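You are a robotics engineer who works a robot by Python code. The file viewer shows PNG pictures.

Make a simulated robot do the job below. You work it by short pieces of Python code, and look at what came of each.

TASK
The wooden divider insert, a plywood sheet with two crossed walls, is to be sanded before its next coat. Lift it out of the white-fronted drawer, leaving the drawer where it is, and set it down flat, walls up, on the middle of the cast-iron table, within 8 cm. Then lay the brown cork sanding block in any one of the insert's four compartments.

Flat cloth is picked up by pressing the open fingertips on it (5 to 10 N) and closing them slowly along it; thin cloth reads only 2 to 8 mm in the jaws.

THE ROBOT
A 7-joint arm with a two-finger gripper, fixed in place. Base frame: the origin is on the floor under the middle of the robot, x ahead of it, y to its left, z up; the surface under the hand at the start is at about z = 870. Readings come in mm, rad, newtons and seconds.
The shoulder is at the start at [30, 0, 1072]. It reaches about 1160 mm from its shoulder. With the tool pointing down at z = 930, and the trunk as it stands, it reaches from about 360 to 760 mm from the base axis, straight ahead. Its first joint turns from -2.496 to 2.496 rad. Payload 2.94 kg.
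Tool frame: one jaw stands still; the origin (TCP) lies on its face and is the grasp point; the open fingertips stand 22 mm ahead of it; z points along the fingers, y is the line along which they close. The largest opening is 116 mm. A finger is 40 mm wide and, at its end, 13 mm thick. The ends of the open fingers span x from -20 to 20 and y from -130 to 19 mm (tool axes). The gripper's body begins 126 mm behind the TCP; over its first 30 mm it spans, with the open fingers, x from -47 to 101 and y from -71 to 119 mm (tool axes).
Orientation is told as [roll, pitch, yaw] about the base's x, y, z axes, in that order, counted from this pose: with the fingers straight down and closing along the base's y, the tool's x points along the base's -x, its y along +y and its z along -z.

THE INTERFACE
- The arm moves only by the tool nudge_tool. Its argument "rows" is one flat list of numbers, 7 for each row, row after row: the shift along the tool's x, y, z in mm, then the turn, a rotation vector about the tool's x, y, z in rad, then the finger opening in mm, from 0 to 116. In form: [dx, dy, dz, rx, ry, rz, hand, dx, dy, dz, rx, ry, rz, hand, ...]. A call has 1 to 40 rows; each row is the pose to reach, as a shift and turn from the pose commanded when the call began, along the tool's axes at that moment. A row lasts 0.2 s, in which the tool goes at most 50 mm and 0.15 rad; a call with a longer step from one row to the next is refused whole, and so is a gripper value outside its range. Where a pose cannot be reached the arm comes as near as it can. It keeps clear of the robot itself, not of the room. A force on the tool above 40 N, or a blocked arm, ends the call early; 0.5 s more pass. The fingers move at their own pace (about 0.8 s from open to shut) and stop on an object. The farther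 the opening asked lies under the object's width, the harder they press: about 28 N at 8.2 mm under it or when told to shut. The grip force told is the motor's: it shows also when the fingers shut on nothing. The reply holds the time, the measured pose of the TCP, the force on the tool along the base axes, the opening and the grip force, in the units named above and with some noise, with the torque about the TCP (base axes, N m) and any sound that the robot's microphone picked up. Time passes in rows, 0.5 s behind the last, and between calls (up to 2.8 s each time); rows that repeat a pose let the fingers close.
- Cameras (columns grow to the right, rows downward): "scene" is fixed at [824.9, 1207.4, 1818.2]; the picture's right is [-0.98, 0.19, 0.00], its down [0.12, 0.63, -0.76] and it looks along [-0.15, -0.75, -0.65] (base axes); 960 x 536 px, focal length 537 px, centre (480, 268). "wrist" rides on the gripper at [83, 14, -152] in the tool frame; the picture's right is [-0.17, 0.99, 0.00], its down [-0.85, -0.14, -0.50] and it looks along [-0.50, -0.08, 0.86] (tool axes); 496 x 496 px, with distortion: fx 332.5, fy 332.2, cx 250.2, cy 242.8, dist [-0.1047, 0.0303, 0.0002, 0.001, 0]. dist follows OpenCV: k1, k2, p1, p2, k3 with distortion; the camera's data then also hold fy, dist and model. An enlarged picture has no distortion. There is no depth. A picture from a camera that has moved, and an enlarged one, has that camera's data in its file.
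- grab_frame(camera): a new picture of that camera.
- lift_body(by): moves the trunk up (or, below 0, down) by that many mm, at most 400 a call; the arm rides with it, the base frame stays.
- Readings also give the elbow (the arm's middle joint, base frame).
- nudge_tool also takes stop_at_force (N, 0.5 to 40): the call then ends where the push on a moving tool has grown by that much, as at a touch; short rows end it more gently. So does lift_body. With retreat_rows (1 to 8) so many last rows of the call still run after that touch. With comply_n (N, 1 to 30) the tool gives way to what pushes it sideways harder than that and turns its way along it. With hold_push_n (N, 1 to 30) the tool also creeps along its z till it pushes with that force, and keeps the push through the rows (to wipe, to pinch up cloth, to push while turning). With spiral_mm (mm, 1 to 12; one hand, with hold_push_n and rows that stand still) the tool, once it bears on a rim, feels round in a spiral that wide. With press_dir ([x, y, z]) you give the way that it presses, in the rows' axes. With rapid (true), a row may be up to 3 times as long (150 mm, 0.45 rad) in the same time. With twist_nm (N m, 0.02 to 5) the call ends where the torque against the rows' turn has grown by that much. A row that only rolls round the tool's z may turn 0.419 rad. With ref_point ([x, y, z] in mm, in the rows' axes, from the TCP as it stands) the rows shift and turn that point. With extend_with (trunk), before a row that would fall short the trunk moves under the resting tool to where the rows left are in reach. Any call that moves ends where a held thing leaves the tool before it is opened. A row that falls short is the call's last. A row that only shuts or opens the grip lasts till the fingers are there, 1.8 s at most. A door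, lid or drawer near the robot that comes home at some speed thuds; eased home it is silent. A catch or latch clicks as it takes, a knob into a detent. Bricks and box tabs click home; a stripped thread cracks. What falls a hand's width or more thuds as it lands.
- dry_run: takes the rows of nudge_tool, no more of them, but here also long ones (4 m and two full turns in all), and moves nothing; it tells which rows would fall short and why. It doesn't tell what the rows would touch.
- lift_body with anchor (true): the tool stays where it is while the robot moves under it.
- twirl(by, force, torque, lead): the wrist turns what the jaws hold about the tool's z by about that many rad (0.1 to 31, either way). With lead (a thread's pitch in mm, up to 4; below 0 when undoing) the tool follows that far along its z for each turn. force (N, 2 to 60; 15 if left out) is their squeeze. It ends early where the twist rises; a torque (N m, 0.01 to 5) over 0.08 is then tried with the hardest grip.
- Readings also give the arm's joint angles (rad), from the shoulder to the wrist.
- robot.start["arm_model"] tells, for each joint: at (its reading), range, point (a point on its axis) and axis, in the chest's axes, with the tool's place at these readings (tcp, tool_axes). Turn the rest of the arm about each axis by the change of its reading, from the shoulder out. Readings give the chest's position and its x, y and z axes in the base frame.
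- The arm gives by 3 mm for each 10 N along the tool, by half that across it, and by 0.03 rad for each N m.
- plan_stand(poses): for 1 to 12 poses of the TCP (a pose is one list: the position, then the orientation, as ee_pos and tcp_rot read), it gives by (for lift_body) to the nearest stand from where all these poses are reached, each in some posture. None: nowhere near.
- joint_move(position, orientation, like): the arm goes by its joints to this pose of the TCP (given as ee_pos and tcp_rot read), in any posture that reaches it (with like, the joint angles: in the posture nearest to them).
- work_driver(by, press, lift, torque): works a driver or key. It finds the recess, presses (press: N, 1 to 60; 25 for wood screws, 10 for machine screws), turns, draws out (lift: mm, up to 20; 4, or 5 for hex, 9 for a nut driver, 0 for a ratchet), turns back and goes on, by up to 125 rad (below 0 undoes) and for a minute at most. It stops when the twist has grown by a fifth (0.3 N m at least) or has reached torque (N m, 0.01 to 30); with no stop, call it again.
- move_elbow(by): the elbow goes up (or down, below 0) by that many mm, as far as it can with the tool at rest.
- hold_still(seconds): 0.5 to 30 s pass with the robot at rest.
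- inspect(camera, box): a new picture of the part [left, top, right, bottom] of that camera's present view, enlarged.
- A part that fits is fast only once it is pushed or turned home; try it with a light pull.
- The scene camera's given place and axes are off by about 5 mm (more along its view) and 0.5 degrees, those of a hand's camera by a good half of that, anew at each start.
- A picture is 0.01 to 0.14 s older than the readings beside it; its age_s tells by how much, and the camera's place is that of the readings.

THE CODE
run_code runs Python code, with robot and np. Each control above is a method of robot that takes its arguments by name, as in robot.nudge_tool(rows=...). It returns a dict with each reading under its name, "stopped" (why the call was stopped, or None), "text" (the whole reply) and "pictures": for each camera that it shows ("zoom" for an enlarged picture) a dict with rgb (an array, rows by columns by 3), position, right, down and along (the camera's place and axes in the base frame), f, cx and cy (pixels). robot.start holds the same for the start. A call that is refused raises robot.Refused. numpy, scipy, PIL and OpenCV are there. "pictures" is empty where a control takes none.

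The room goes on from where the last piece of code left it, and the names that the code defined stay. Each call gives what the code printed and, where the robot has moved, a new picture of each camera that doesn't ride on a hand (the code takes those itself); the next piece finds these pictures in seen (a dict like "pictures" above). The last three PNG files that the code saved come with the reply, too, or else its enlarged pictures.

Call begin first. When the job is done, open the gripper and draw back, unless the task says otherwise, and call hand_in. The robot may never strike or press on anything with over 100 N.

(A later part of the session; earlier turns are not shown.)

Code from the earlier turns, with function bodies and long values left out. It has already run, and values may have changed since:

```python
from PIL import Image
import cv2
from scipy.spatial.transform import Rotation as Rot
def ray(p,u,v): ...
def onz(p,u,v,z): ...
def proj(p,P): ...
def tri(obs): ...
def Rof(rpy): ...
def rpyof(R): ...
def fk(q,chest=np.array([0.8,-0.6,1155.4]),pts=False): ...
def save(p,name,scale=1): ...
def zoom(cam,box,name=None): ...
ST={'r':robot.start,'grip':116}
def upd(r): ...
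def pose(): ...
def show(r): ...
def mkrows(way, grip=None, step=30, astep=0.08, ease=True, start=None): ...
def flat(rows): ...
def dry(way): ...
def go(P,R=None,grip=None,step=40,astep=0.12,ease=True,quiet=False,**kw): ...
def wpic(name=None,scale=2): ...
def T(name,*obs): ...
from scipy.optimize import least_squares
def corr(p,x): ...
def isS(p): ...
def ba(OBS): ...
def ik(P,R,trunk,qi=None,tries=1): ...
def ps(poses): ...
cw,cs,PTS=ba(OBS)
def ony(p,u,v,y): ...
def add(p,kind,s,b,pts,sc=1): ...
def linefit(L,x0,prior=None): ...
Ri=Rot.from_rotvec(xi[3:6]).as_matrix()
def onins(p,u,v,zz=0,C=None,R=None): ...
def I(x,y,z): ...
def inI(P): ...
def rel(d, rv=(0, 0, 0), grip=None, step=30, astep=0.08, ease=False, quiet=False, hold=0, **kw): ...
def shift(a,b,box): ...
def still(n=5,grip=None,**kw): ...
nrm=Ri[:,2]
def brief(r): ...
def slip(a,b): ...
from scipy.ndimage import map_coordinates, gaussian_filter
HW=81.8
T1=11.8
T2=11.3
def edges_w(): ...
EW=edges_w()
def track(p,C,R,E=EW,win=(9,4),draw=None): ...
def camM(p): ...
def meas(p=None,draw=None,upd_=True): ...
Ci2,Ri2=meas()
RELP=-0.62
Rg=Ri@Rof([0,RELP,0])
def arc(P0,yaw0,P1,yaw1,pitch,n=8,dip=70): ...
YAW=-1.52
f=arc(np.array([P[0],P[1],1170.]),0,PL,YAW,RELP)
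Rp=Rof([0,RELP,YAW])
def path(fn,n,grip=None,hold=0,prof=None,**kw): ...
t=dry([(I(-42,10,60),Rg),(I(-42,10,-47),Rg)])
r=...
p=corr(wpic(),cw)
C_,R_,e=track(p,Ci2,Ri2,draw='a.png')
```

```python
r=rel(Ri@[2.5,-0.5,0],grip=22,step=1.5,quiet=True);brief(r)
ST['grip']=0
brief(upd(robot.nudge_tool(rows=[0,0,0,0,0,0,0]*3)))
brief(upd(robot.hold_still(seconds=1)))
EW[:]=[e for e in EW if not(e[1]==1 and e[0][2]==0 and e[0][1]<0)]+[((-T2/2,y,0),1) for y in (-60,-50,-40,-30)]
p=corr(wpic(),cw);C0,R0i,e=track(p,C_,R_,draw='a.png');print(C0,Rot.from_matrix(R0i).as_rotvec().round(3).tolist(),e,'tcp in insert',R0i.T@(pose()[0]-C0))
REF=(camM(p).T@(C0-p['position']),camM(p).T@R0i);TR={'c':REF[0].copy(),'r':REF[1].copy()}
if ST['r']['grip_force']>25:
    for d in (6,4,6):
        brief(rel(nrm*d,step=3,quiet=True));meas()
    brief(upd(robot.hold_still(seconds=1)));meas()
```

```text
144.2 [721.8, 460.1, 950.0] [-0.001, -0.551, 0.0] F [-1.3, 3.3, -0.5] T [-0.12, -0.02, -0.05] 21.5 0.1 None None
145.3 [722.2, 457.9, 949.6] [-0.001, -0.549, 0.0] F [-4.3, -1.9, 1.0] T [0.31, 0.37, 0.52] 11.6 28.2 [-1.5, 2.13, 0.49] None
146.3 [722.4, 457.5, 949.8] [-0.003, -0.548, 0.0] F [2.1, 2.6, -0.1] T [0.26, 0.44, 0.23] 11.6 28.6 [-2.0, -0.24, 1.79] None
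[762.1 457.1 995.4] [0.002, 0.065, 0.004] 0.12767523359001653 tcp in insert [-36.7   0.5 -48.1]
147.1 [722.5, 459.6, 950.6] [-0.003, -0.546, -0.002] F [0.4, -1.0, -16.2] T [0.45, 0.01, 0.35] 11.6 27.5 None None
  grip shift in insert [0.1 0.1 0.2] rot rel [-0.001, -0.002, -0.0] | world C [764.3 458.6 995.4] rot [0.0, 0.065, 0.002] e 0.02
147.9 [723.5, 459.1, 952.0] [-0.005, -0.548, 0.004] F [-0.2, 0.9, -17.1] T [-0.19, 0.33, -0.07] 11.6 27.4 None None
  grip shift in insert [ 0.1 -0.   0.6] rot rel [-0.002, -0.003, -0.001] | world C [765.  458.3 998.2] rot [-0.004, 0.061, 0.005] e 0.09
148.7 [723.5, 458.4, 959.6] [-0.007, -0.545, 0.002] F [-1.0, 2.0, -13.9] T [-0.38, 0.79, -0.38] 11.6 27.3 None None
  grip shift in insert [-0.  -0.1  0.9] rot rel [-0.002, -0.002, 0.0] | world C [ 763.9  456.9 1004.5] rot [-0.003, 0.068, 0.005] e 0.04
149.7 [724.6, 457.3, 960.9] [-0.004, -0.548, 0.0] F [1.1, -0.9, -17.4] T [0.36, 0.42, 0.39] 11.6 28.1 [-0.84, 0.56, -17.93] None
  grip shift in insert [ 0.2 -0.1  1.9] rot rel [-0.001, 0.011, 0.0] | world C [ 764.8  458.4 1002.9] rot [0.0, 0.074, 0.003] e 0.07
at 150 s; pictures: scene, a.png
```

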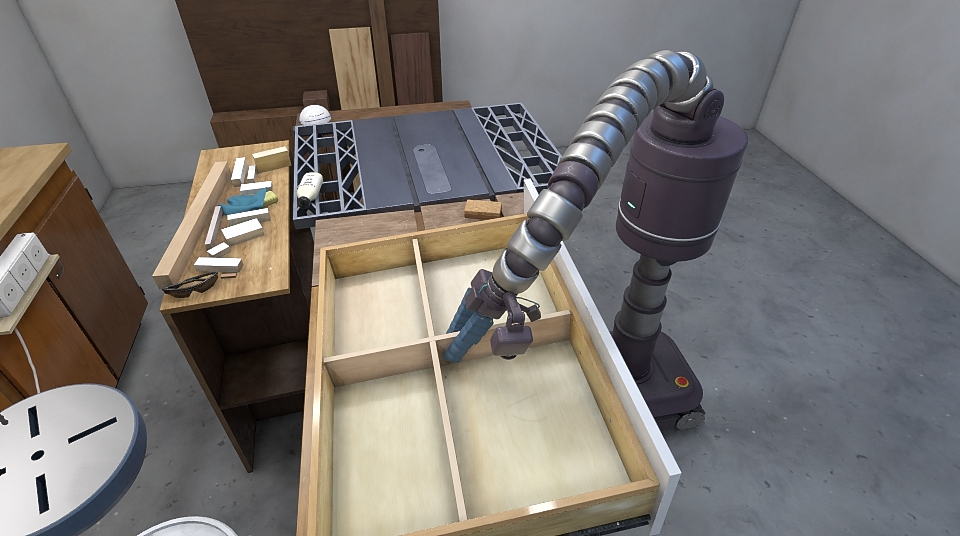

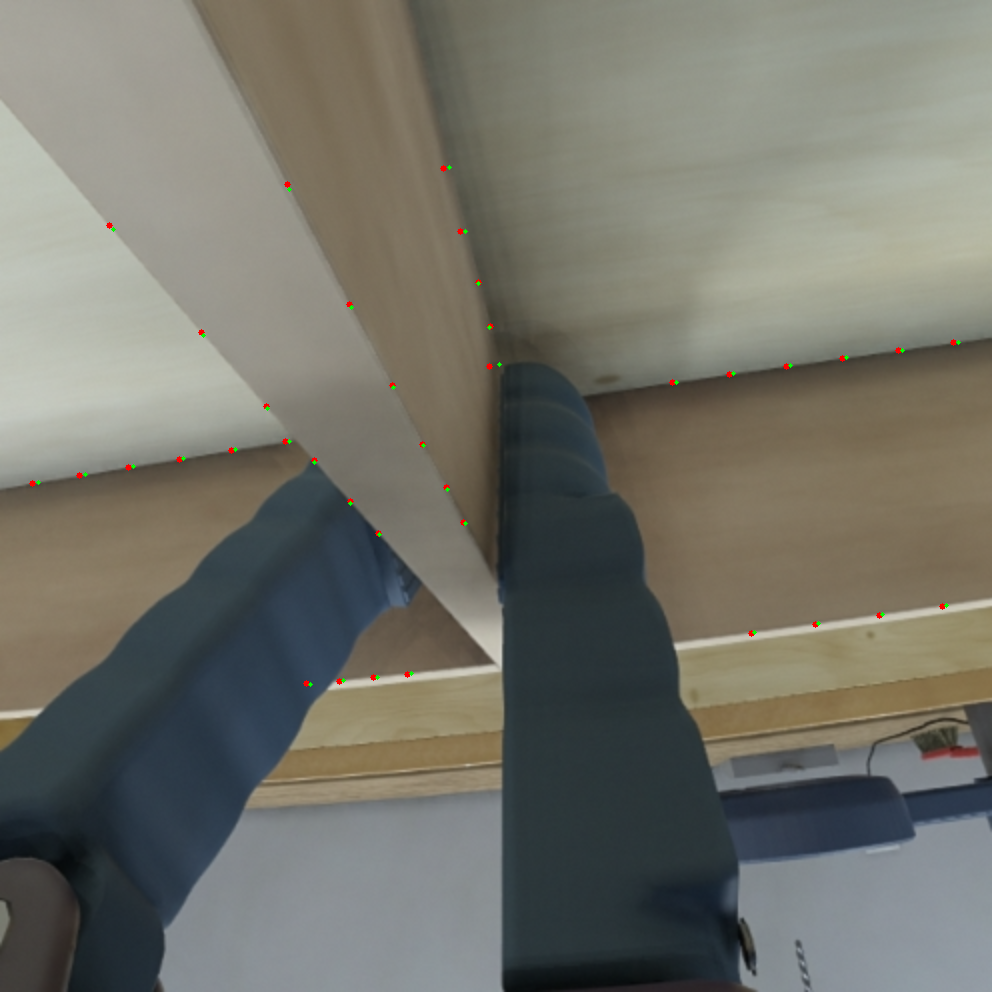

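```python
brief(rel(nrm*6,step=3,quiet=True));meas()
for i in range(3):
    brief(upd(robot.hold_still(seconds=1)));meas()
```

```text
150.5 [724.7, 460.0, 966.8] [-0.007, -0.537, 0.001] F [-3.4, -0.5, -18.6] T [-0.14, 0.4, 0.01] 11.6 27.8 None None
  grip shift in insert [0.3 0.1 2.5] rot rel [-0.001, 0.014, 0.0] | world C [ 767.2  459.3 1008.9] rot [-0.003, 0.087, 0.006] e 0.08
151.5 [725.5, 458.2, 965.9] [0.007, -0.552, 0.0] F [0.4, 1.6, -16.4] T [-0.75, -0.1, -1.04] 11.6 27.6 [-1.41, 0.54, -18.17] None
  grip shift in insert [ 0.4 -0.   2.9] rot rel [-0.002, 0.021, -0.001] | world C [ 764.6  457.1 1008.5] rot [0.006, 0.08, 0.008] e 0.08
152.5 [724.1, 458.2, 967.5] [0.0, -0.551, -0.001] F [-0.2, 1.2, -13.7] T [0.35, 0.83, 0.36] 11.6 28.1 [-0.26, 0.49, -17.69] None
  grip shift in insert [0.6 0.  3.4] rot rel [-0.002, 0.019, -0.001] | world C [ 765.4  456.7 1009.3] rot [0.002, 0.08, 0.001] e 0.04
153.5 [725.2, 458.7, 967.1] [-0.003, -0.543, -0.001] F [0.5, 2.6, -17.4] T [0.04, 0.26, -0.11] 11.6 28.1 [0.35, 0.27, -17.33] None
  grip shift in insert [0.7 0.2 4. ] rot rel [-0.002, 0.014, -0.0] | world C [ 765.6  457.5 1007.8] rot [-0.0, 0.083, 0.003] e 0.12
at 153 s; pictures: scene
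```

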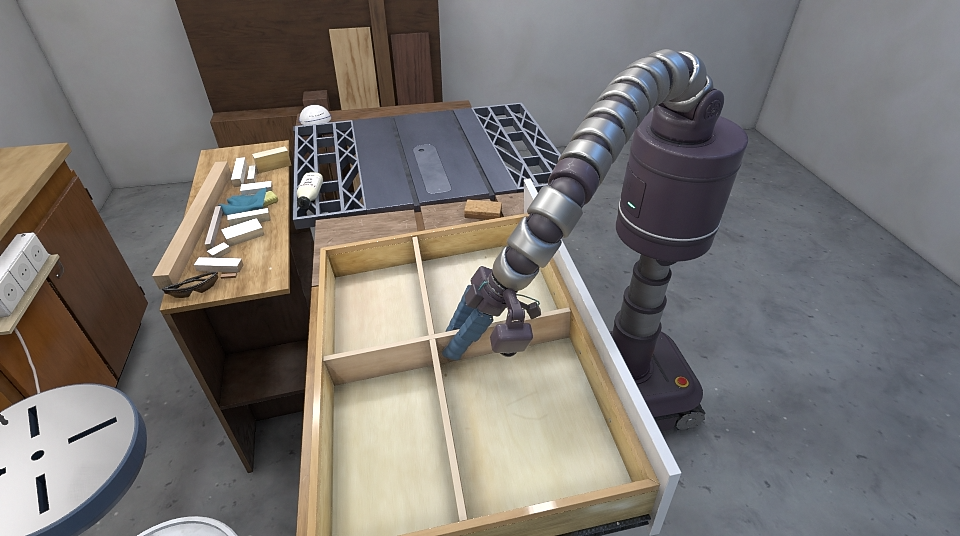

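```python
def slipz():
    g0=np.array([-34.,3,-45]);gc=REF[0]+REF[1]@g0
    return (TR['r'].T@(gc-TR['c'])-g0)[2]
ok=True;last=slipz()
for k,d in enumerate((30,38,45)):
    r=rel(nrm*d,rv=[0,-0.012 if k==0 else 0,0],step=10,ease=True,quiet=True);brief(r);C,R=meas()
    if r['stopped'] or r['contact_force'][2]<-28 or r['contact_force'][2]>-8 or slipz()-last>5: ok=False;print('ABORT');break
    last=slipz()
Z8=zoom('scene',[280,130,700,536],'z1.png')
```

```text
154.9 [725.5, 460.4, 1000.7] [-0.005, -0.56, 0.001] F [1.6, 3.2, -20.7] T [-1.08, -0.54, -0.98] 11.6 28.1 None None
  grip shift in insert [ 0.5 -0.   5.1] rot rel [-0.002, 0.016, -0.0] | world C [ 767.2  459.9 1041.7] rot [-0.002, 0.07, 0.005] e 0.2
156.6 [728.8, 458.3, 1039.8] [0.011, -0.566, -0.007] F [0.5, 0.4, -18.6] T [-0.15, 0.05, -0.01] 11.6 27.9 None None
  grip shift in insert [ 7.3 -0.7  3.1] rot rel [-0.0, -0.015, 0.003] | world C [ 760.   458.5 1083.8] rot [0.01, 0.032, 0.009] e 0.22
158.4 [731.8, 460.2, 1083.5] [0.004, -0.564, -0.013] F [6.1, 3.6, -23.6] T [0.35, -0.38, 0.53] 12.0 28.3 None None
  grip shift in insert [ 8.  -0.7  5.2] rot rel [-0.001, -0.004, 0.002] | world C [ 763.5  460.8 1124. ] rot [0.006, 0.046, -0.003] e 0.21
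at 158 s; pictures: scene, z1.png
```

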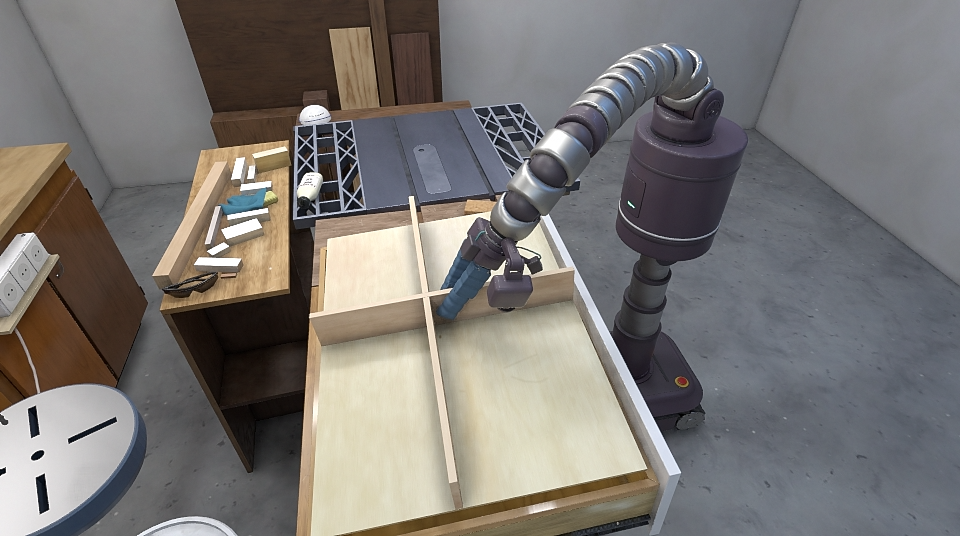

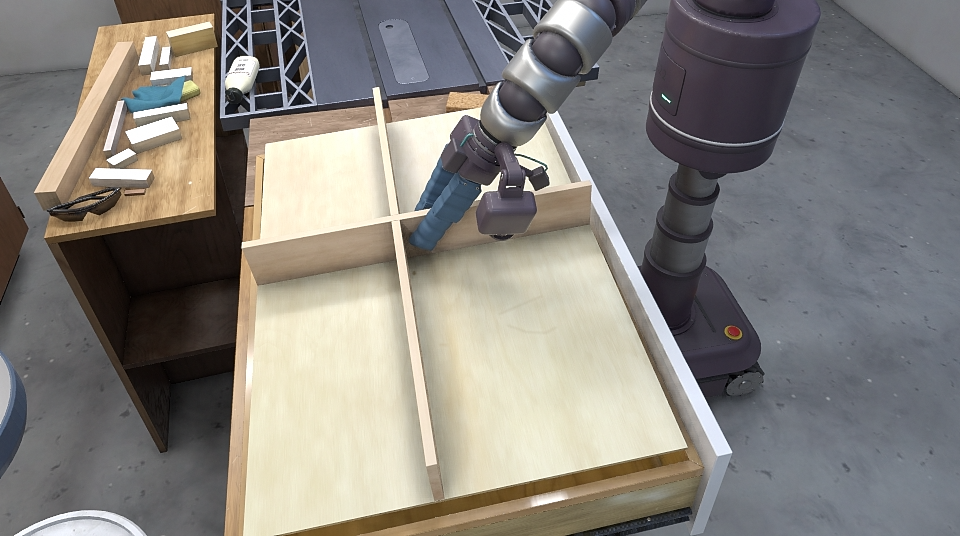

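```python
p=wpic();pc=corr(p,cw);M=camM(pc)
for dz in (0,5,10):
    c0=REF[0]+REF[1]@np.array([0,0,-dz]);C,R,e=track(pc,pc['position']+M@c0,M@REF[1],win=(12,6,3),draw='a.png' if dz==5 else None)
    c,r_=M.T@(C-pc['position']),M.T@R;g0=np.array([-34.,3,-45])
    print(r_.T@(REF[0]+REF[1]@g0-c)-g0,Rot.from_matrix(REF[1].T@r_).as_rotvec().round(3).tolist(),C,Rot.from_matrix(R).as_rotvec().round(3).tolist(),e)
```

```text
[-14.6  -1.1   3. ] [-0.011, 0.181, -0.079] [ 792.3  457.4 1115.2] [-0.006, 0.231, -0.082] 0.8295383472217215
[ 8.1 -0.7  5.2] [-0.001, -0.004, 0.002] [ 763.4  460.8 1124. ] [0.007, 0.045, -0.002] 0.18879951781539422
[ 8.  -0.7  5.2] [-0.001, -0.004, 0.002] [ 763.5  460.8 1124. ] [0.007, 0.045, -0.002] 0.23032352710114026
at 158 s; pictures: a.png
```

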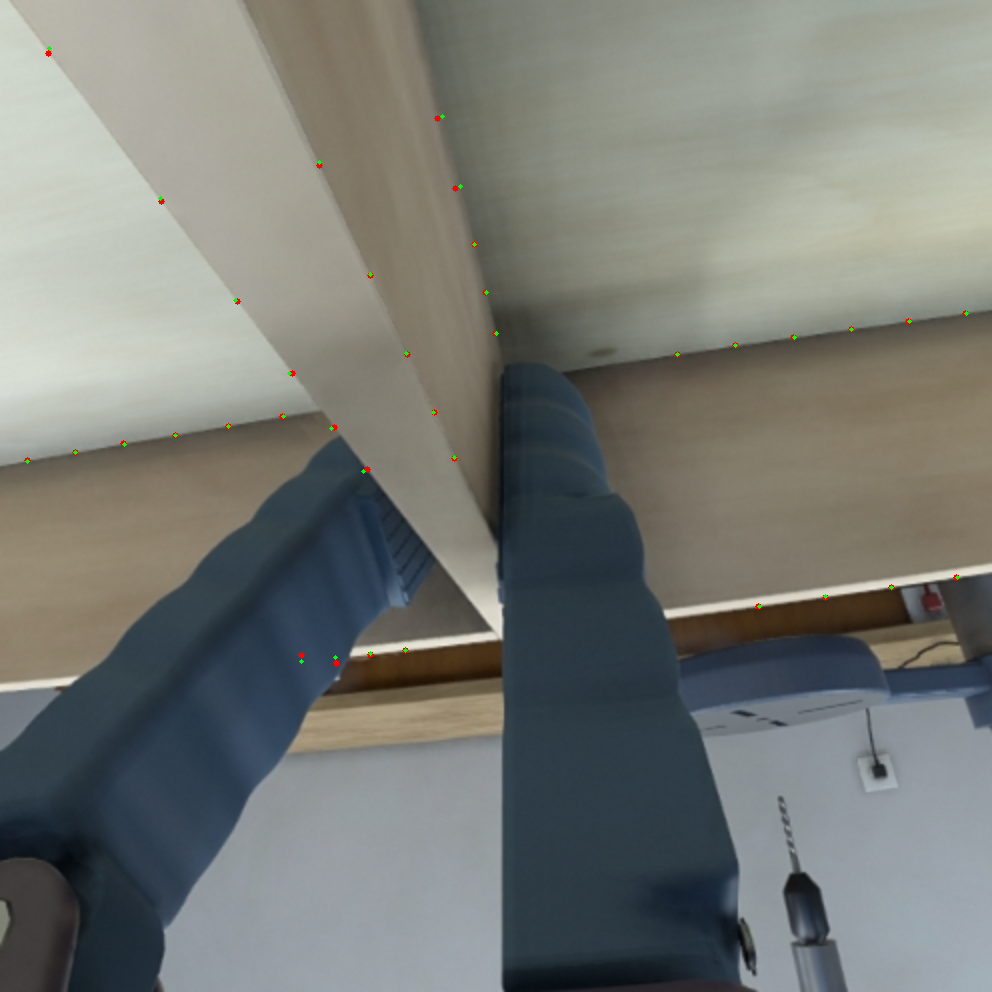

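```python
def track(p,C,R,E=EW,win=(10,6,3),draw=None):
    g=gaussian_filter(p['rgb'].astype(float),(0.8,0.8,0))
    H,W=g.shape[:2]
    for w in win:
        obs=[]
        for X,ax in E:
            Pw=C+R@np.array(X);a=proj(p,Pw);b=proj(p,Pw+R[:,ax]*2);t=(b-a)/np.linalg.norm(b-a);n=np.array([-t[1],t[0]])
            if not(3<a[0]<W-4 and 3<a[1]<H-4): continue
            s=np.arange(-w,w+.01,.25);prof=0
            for k in (-3,-1.5,0,1.5,3):
                q=a[:,None]+n[:,None]*s+t[:,None]*k
                prof=prof+np.stack([map_coordinates(g[...,c],[q[1]-.5,q[0]-.5],order=1,mode='nearest') for c in range(3)])
            if np.any(prof[2]>prof[0]*1.25): continue   # blue finger in the way
            G=np.gradient(prof,axis=1)
            if ax==1: gr=G.sum(0)*np.sign(n[1])*(1 if X[2]==0 else -1)
            else: gr=np.linalg.norm(G,axis=0)
            j=gr.argmax()
            obs.append((np.array(X),n,a+n*s[j]))
        def res(x):
            RR=R@Rot.from_rotvec(x[3:]/200).as_matrix()
            return np.array([n@(proj(p,C+R@x[:3]+RR@X)-m) for X,n,m in obs])
        s=least_squares(res,np.zeros(6),loss='cauchy',f_scale=0.7)
        C,R=C+R@s.x[:3],R@Rot.from_rotvec(s.x[3:]/200).as_matrix()
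    if draw:
        im=cv2.resize(p['rgb'],None,fx=2,fy=2)
        for X,n,m in obs:
            cv2.circle(im,tuple(int(v) for v in m*2),3,(255,0,0),-1);cv2.circle(im,tuple(int(v) for v in proj(p,C+R@X)*2),2,(0,255,0),-1)
        Image.fromarray(im).save(draw)
    return C,R,np.median(np.abs(s.fun))
meas(p);C,R=meas(p,draw='a.png')
```

```text
grip shift in insert [ 0.8 -0.2  8.7] rot rel [-0.001, 0.021, -0.0] | world C [ 771.4  460.3 1119.3] rot [0.006, 0.071, -0.004] e 0.03
  grip shift in insert [ 0.9 -0.2  8.6] rot rel [-0.002, 0.021, -0.0] | world C [ 771.3  460.2 1119.3] rot [0.006, 0.071, -0.005] e 0.03
at 158 s; pictures: a.png
```

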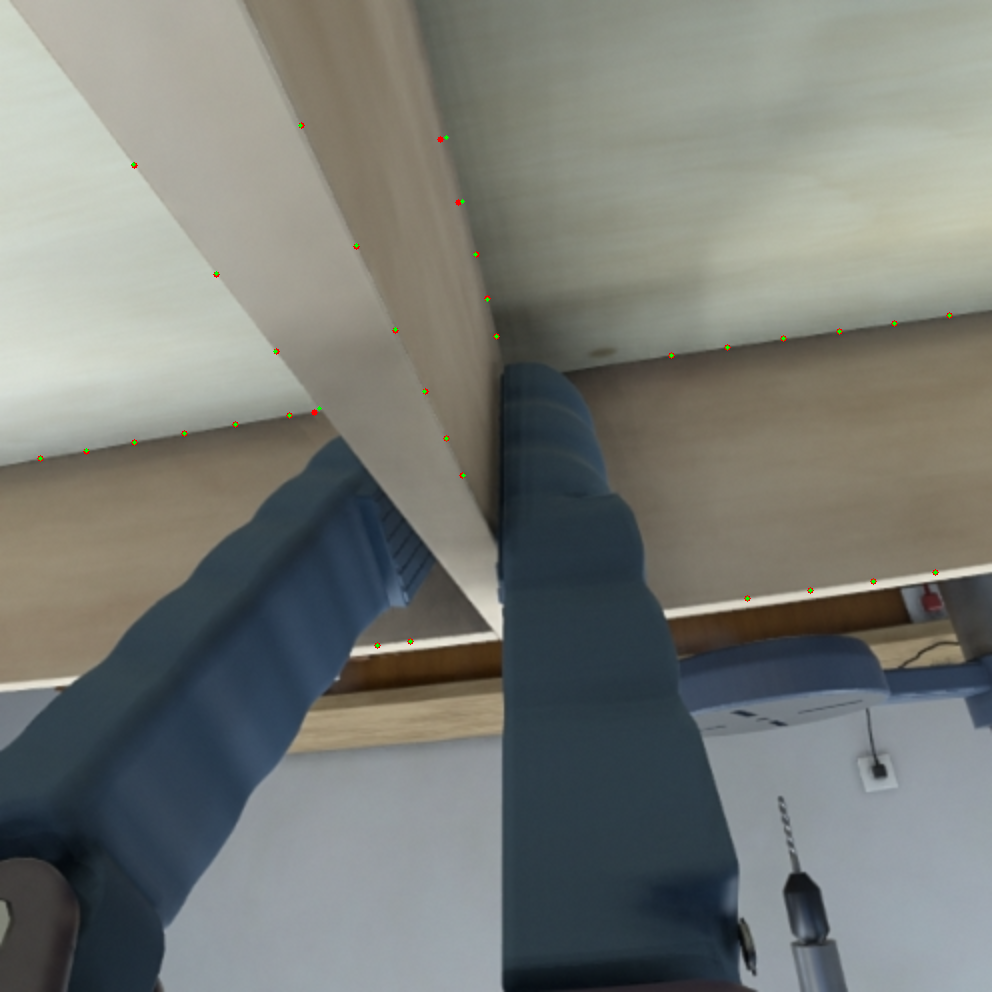

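```python
r=rel([6,0,90],rv=[0,-0.073,0],step=17,ease=True,quiet=True);brief(r);C,R=meas()
print(r['joint angles'],r['trunk travel left (down, up)'])
```

```text
160.4 [735.3, 457.8, 1174.2] [0.006, -0.638, 0.007] F [-6.0, -3.3, -14.1] T [-0.44, 0.55, -0.33] 11.3 27.8 None None
  grip shift in insert [ 2.1 -0.1 13.3] rot rel [-0.001, 0.054, 0.0] | world C [ 772.   458.1 1207.3] rot [0.007, 0.029, 0.019] e 0.08
[-0.37, 0.417, -0.248, 0.073, -0.353, 0.379, 0.948] [-353.0, 137.0]
at 160 s; pictures: scene
```

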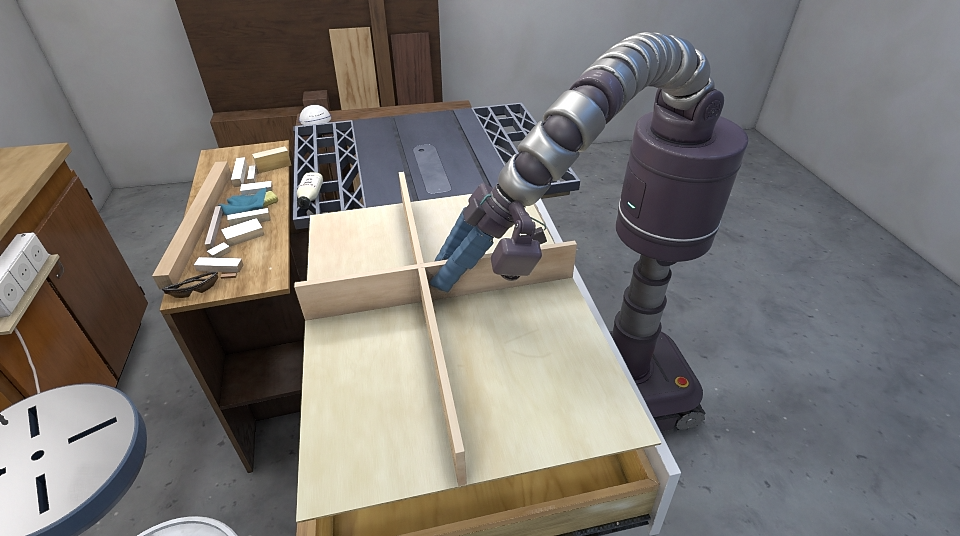

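```python
Pc=np.array([737.,459,1174]);pit0=-0.636;pit1=-0.666
PE=np.array([616.,-555]);N=33;NS=29
tt=np.arange(0,N+1e-9,0.01)
v=np.where(tt<6,0.5-0.5*np.cos(np.pi*tt/6),np.where(tt<NS-7,1,np.where(tt<NS,0.5+0.5*np.cos(np.pi*(tt-NS+7)/7),0)))
ss=np.cumsum(v);ss/=ss[-1]
a0,a1=np.arctan2(Pc[1],Pc[0]),np.arctan2(PE[1],PE[0]);r0,r1=np.hypot(*Pc[:2]),np.hypot(*PE)
def carry(u):
    t=u*N;s=np.interp(t,tt,ss)
    a=a0+(a1-a0)*s;r_=r0+(r1-r0)*s-70*np.sin(np.pi*s)
    w=np.clip((t-17)/16,0,1);z=Pc[2]-187*(0.5-0.5*np.cos(np.pi*w))
    return np.array([r_*np.cos(a),r_*np.sin(a),z]),Rof([0,pit0+(pit1-pit0)*min(1,s*1.5),YAW*s])
pts=[carry(i/N) for i in range(N+1)]
steps=[np.linalg.norm(pts[i+1][0]-pts[i][0]) for i in range(N)];print(np.round(steps))
P0,R0_=pts[0]
rows=[[*(R0_.T@(P-P0)),*Rot.from_matrix(R0_.T@R).as_rotvec(),0] for P,R in pts[1:]]
t=robot.dry_run(rows=flat(rows))['text'];print(t)
if 'every' in t and max(steps)<50:
    r=upd(robot.nudge_tool(rows=flat(rows)));show(r)
    p=wpic('b.png');pc=corr(p,cw);M=camM(pc);best=None
    for dz in (0,5,10,15,20,27):
      for dr in (-0.04,0,0.04):
        r0_=TR['r']@Rot.from_rotvec([0,dr,0]).as_matrix();g=np.array([-25,0,-45.]);c0=TR['c']+TR['r']@(g+[0,0,-dz])-r0_@g
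        C,R,e=track(pc,pc['position']+M@c0,M@r0_)
        if best is None or e<best[2]: best=(C,R,e)
    TR['c'],TR['r']=M.T@(best[0]-pc['position']),M.T@best[1]
    C,R=meas(p,draw='a.png');print(Rot.from_matrix(R).as_euler('xyz').round(3).tolist())
```

```text
[ 1.  8. 19. 32. 43. 48. 49. 48. 47. 47. 46. 46. 45. 45. 45. 45. 45. 45.
 45. 46. 47. 48. 49. 45. 39. 30. 22. 17. 14. 12.  9.  5.  2.]
every row is in reach
t 167.6 stop: None pos [620.0, -557.3, 983.3] rot [0.002, -0.664, -1.516] F [-0.8, 0.3, -19.8] T [0.04, -0.36, 0.96] gap 11.3 gf 27.5
   q [0.368, 0.471, 0.127, 0.147, -0.764, 0.274, 1.333] elbow [451.4, -241.3, 1336.4] trunk [-353.0, 137.0]
    ["joints allow a turn about the tool's z of: [2.094, -4.363]"]
  grip shift in insert [19.5  1.4 22.2] rot rel [-0.007, -0.006, -0.009] | world C [ 617.3 -574.5 1010. ] rot [-0.043, -0.045, -1.514] e 0.17
[-0.0, -0.056, -1.515]
at 168 s; pictures: scene, b.png, a.png
```

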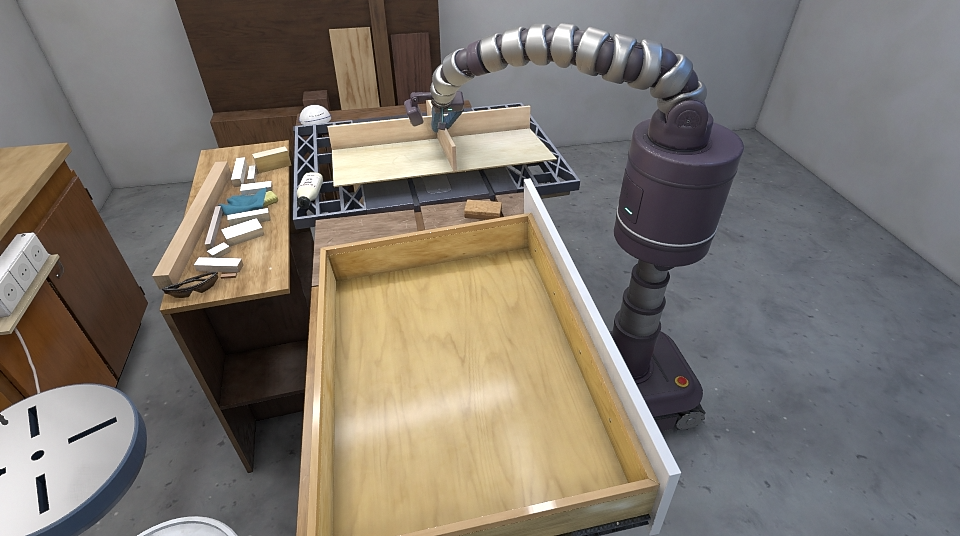

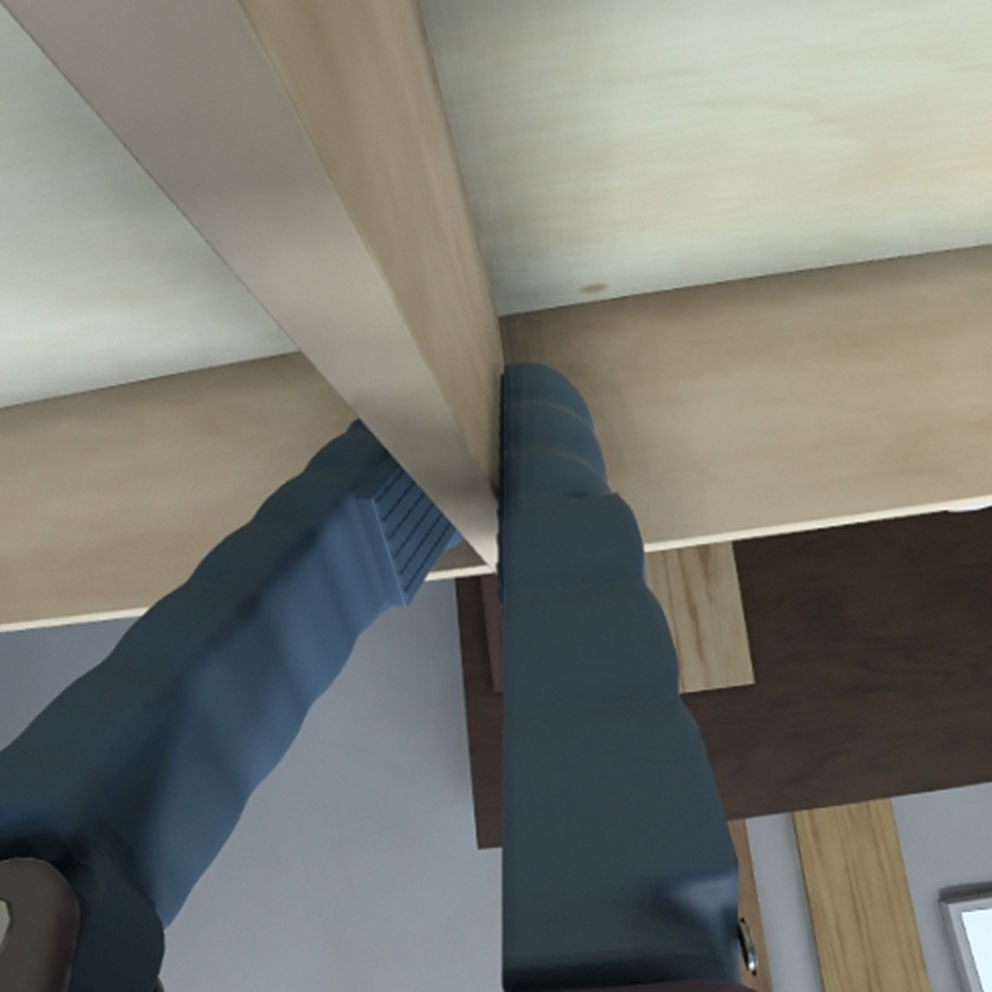

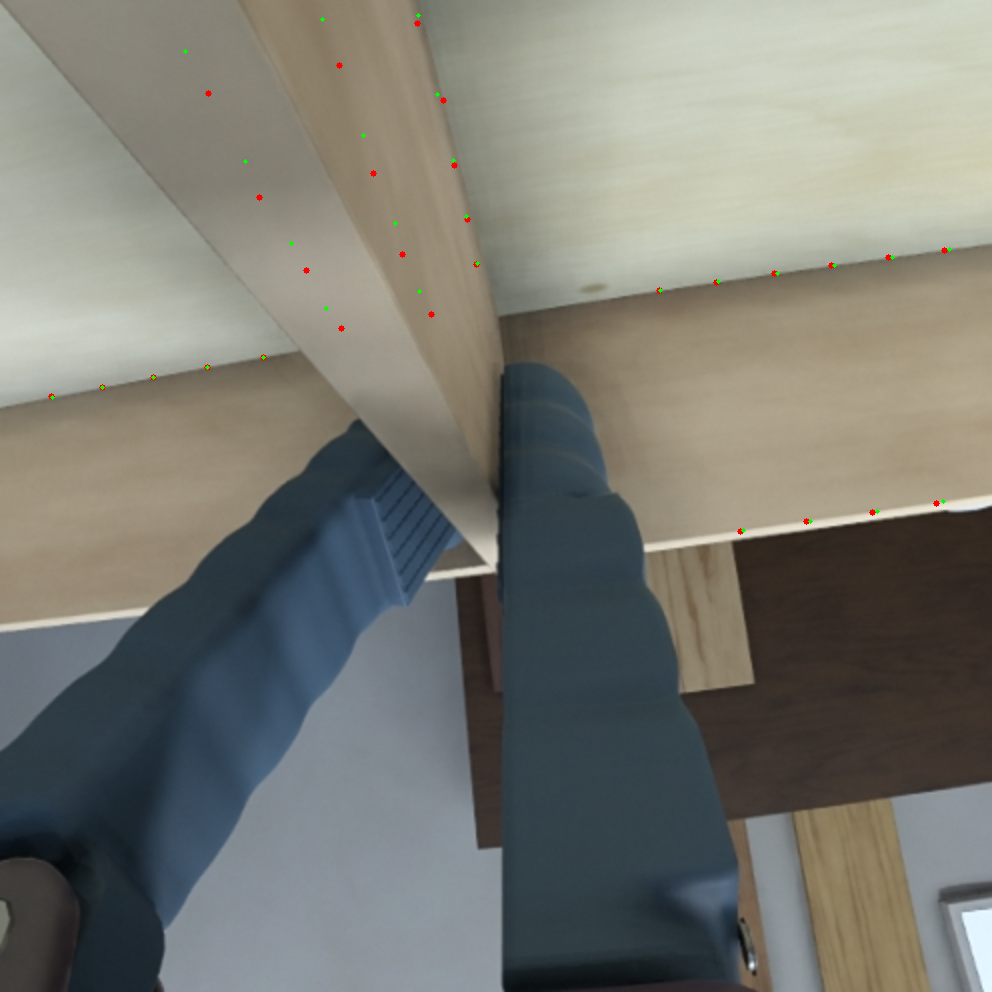

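```python
L=[]
add(pc,'x',-1,0,[(0,2),(300,352),(470,541)],2);add(pc,'x',1,0,[(240,0),(400,330)],2);add(pc,'x',1,1,[(419,0),(498,314)],2)
add(pc,'y',-1,1,[(0,407),(298,352),(498,315),(990,246)],2);add(pc,'y',-1,0,[(645,543),(990,496),(0,624)],2)
x,f_=linefit(L,np.r_[618,-590,1010,0,0,-1.52,T1,T2,HW],prior=np.array([T1,T2,HW]))
C,R=x[:3],Rot.from_rotvec(x[3:6]).as_matrix();print(C,Rot.from_matrix(R).as_euler('xyz').round(3).tolist(),np.abs(f_).max())
TR['c'],TR['r']=M.T@(C-pc['position']),M.T@R
C,R=meas(p,draw='a.png');print(Rot.from_matrix(R).as_euler('xyz').round(3).tolist())
def corners(C,R,z=-86): return np.array([C+R@np.array([x,y,z]) for x,y in ((219,379),(219,-344),(-292,-344),(-292,379))])
print(corners(C,R),corners(C,R).mean(0))
Z9=zoom('scene',[270,70,600,250],'z1.png')
```

```text
[ 620.4 -595.7 1002.5] [0.007, 0.098, -1.506] 0.8170249693303604
  grip shift in insert [ 2.7  0.1 25.2] rot rel [-0.002, 0.141, -0.002] | world C [ 619.8 -594.1 1003.2] rot [0.073, 0.07, -1.507] e 0.12
[0.005, 0.091, -1.508]
[[1011.7 -780.2  899.3]
 [ 290.2 -825.5  896. ]
 [ 258.1 -317.6  942.6]
 [ 979.6 -272.3  946. ]] [ 634.9 -548.9  921. ]
at 168 s; pictures: a.png, z1.png
```

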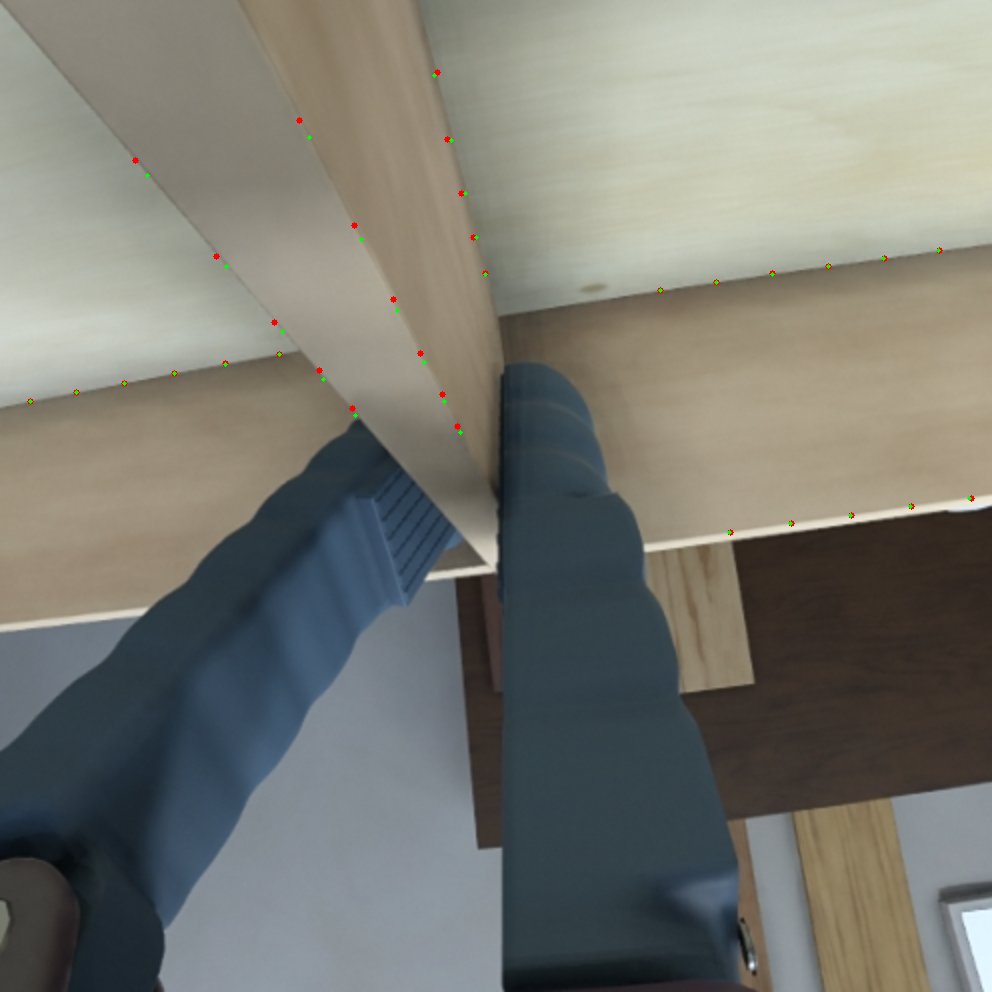

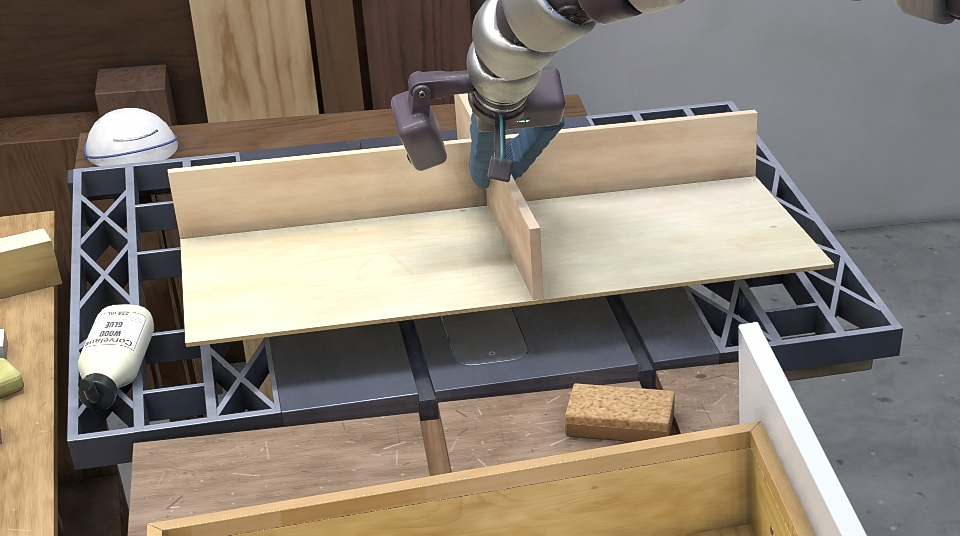

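```python
yax=R[:,1]*np.array([1,1,0]);yax/=np.linalg.norm(yax)
r=rel([6,-5,-31],rv=-0.05*yax,step=8,ease=True,quiet=True);brief(r)
for i in range(10):
    if r['contact_force'][2]>-3: break
    r=rel([0,0,-4],step=2,quiet=True);brief(r)
r=upd(robot.hold_still(seconds=0.5));brief(r)
wpic('a.png');Z9=zoom('scene',[270,70,600,250],'z1.png')
```

```text
169.3 [623.8, -560.8, 954.0] [0.003, -0.715, -1.523] F [0.4, 1.7, -16.6] T [-0.45, 0.47, -0.22] 11.3 27.4 None None
169.8 [624.1, -561.6, 950.0] [0.001, -0.717, -1.518] F [-0.7, 0.8, -14.4] T [-0.17, 0.25, -0.02] 11.3 28.0 None None
170.4 [624.1, -561.6, 950.1] [0.001, -0.714, -1.519] F [-1.2, -1.0, -1.2] T [0.04, 0.42, -0.05] 11.3 27.4 None None
170.9 [624.1, -561.6, 950.1] [0.001, -0.711, -1.519] F [-4.1, 2.0, 0.3] T [0.34, 0.25, 0.45] 11.3 28.3 [-2.09, -1.19, -0.56] None
at 171 s; pictures: scene, a.png, z1.png
```

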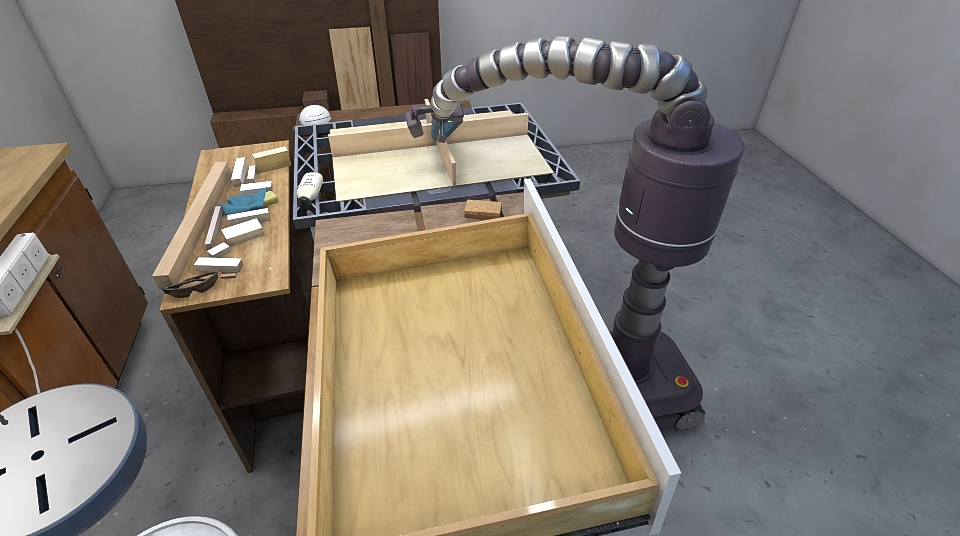

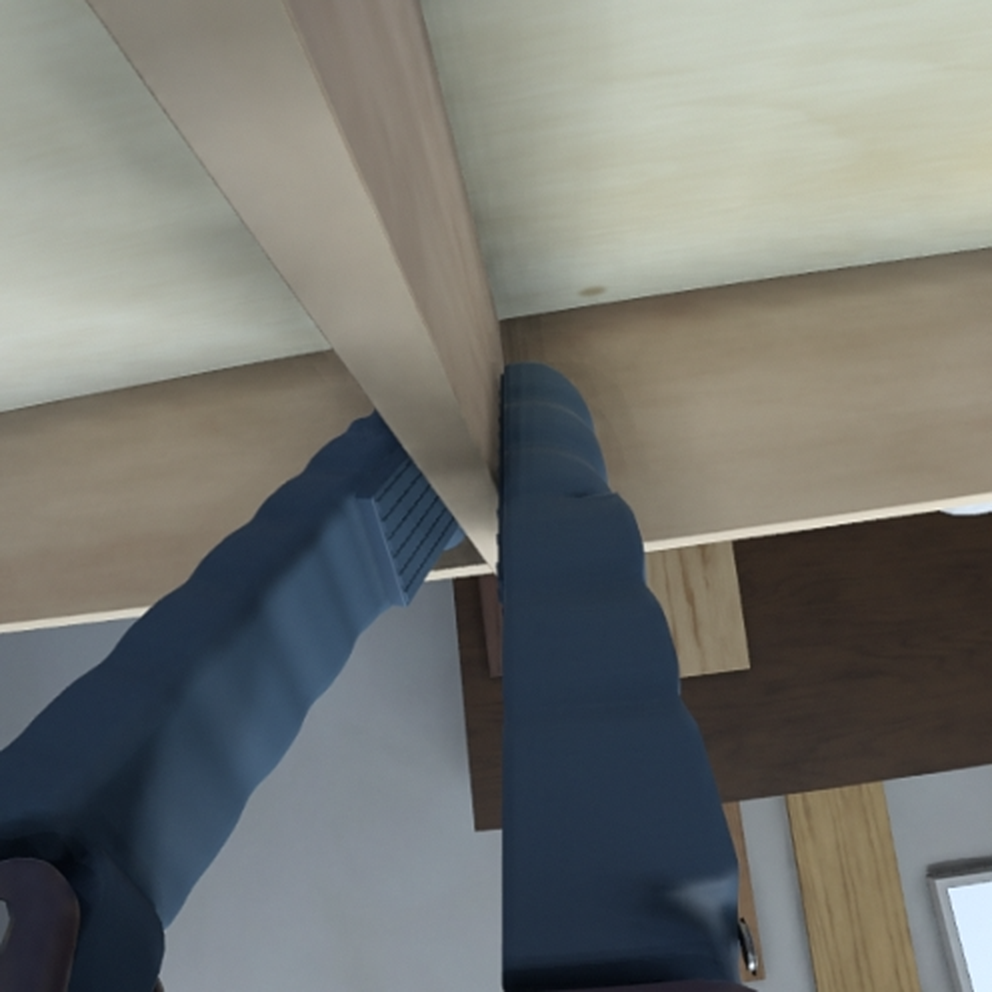

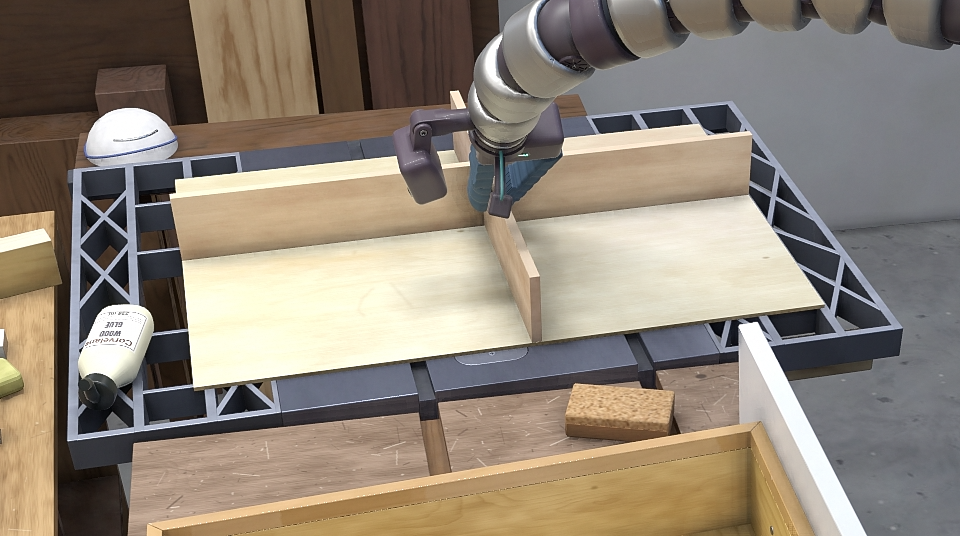

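```python
still(3,grip=34)
P,R=pose()
rel(R[:,1]*5-np.array([0.05,-1,0])*4,step=3,quiet=True)
rel([0,0,60],step=15,ease=True,quiet=True,stop_at_force=6)
P,R=pose();go([P[0]-20,P[1]+40,1170],Rof([0,-0.6,-1.45]),grip=100)
go([560,-250,1230],Rof([0,-0.1,-0.6]))
Z10=zoom('scene',[270,70,600,250],'z1.png');Wk=wpic('a.png')
```

```text
t 173.8 stop: None pos [624.2, -557.5, 950.4] rot [-0.001, -0.71, -1.515] F [1.4, -0.5, -0.8] T [0.01, -0.03, 0.09] gap 33.4 gf 0.0
   q [0.323, 0.504, 0.145, 0.133, -0.831, 0.265, 1.41] elbow [458.6, -235.5, 1303.6] trunk [-328.0, 162.0]
    ['mean force: [0.23, -0.14, -1.72]', "joints allow a turn about the tool's z of: [1.92, -4.538]"]
t 179.5 stop: None pos [609.1, -514.6, 1168.2] rot [-0.001, -0.6, -1.454] F [0.1, -0.1, -0.7] T [0.01, -0.01, -0.01] gap 100.6 gf 0.1
   q [0.356, 0.339, 0.122, 0.185, -0.674, 0.349, 1.114] elbow [407.9, -218.1, 1494.2] trunk [-328.0, 162.0]
    ["joints allow a turn about the tool's z of: [2.269, -4.014]"]
t 182.8 stop: None pos [558.7, -249.5, 1231.9] rot [-0.002, -0.107, -0.596] F [0.1, 0.5, -0.1] T [0.02, -0.01, 0.02] gap 100.6 gf 0.1
   q [0.117, 0.188, 0.232, 0.271, -0.417, 0.449, 0.271] elbow [324.5, -157.4, 1605.3] trunk [-328.0, 162.0]
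    ["joints allow a turn about the tool's z of: [2.793, -3.316]"]
at 183 s; pictures: scene, z1.png, a.png
```

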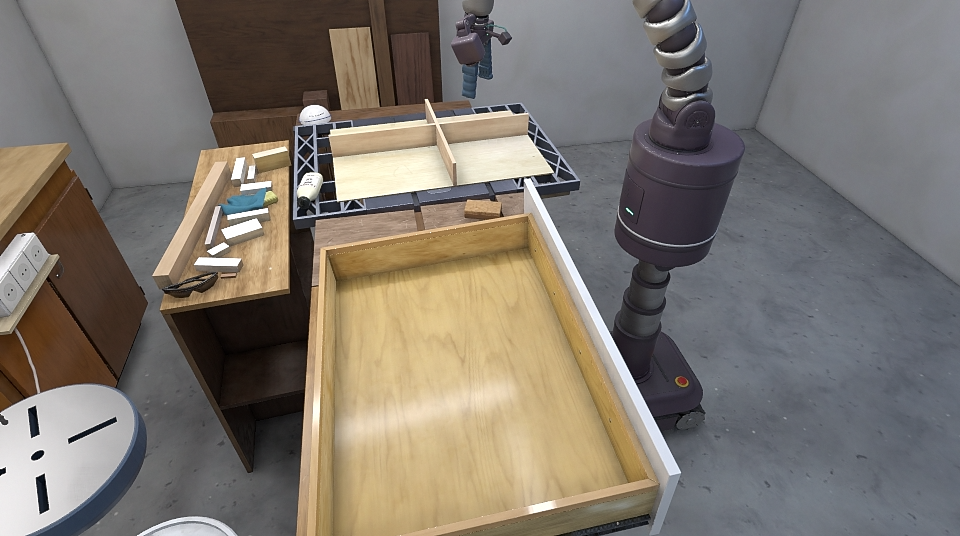

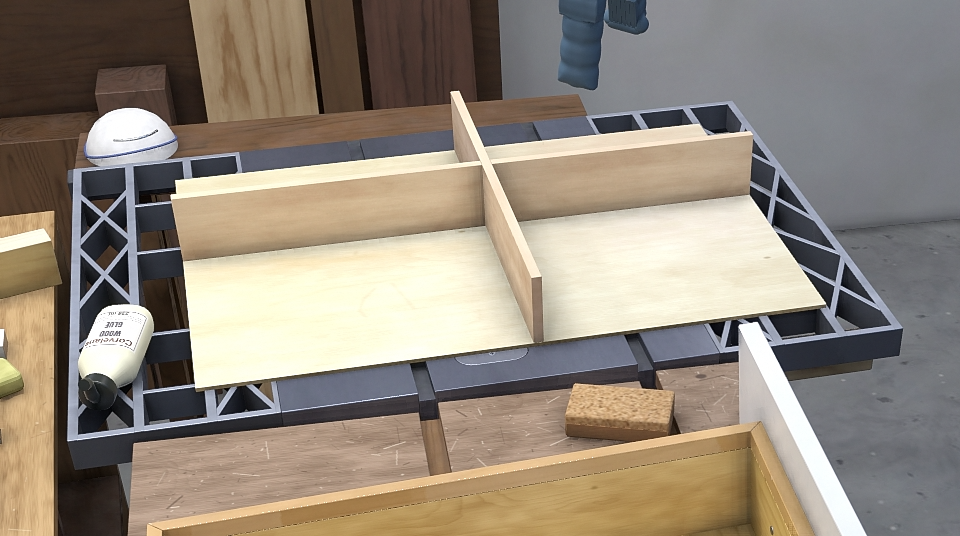

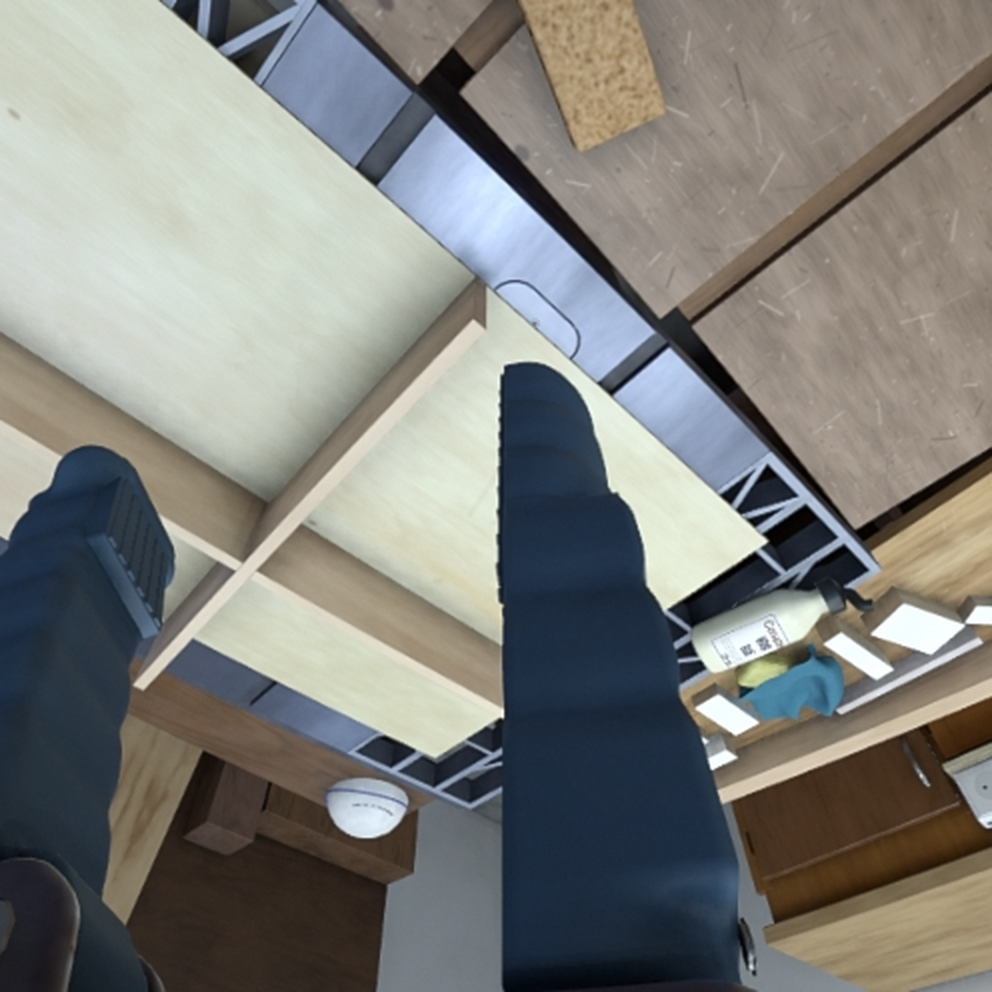

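```python
Zc=corr(Z10,cs)
ins=np.array([onz(Zc,u,v,886) for u,v in ((176,180),(702,124),(824,305),(197,388))]);tab=np.array([onz(Zc,u,v,882) for u,v in ((72,170),(733,101),(903,327),(68,440))]);slab=np.array([onz(Zc,u,v,882) for u,v in ((240,153),(587,116),(720,353),(281,413))])
print(ins,ins.mean(0),tab.mean(0),slab.mean(0),np.linalg.norm((ins.mean(0)-tab.mean(0))[:2]))
BY=-0.32
Rb=Rof([0,0.12,BY])
t=dry([([560,-115,1030],Rb),([560,-115,890],Rb)])
if 'every' in t:
    go([560,-125,1060],Rb)
    Wl=wpic('a.png');Z11=zoom('scene',[430,60,600,250],'z1.png')
```

```text
[[1009.8 -798.3  886. ]
 [ 278.6 -848.   886. ]
 [ 256.6 -328.5  886. ]
 [ 978.8 -280.3  886. ]] [ 631.  -563.8  886. ] [ 662.5 -567.7  882. ] [ 662.9 -565.9  882. ] 31.777263380981807
every row is in reach
t 185.4 stop: None pos [560.3, -124.4, 1059.0] rot [0.0, 0.12, -0.326] F [0.0, 0.0, 0.1] T [0.03, 0.03, 0.0] gap 100.6 gf 0.1
   q [-0.021, 0.276, 0.23, 0.307, -0.33, 0.391, 0.166] elbow [414.3, -108.5, 1503.4] trunk [-328.0, 162.0]
    ["joints allow a turn about the tool's z of: [2.967, -3.142]"]
at 185 s; pictures: scene, a.png, z1.png
```

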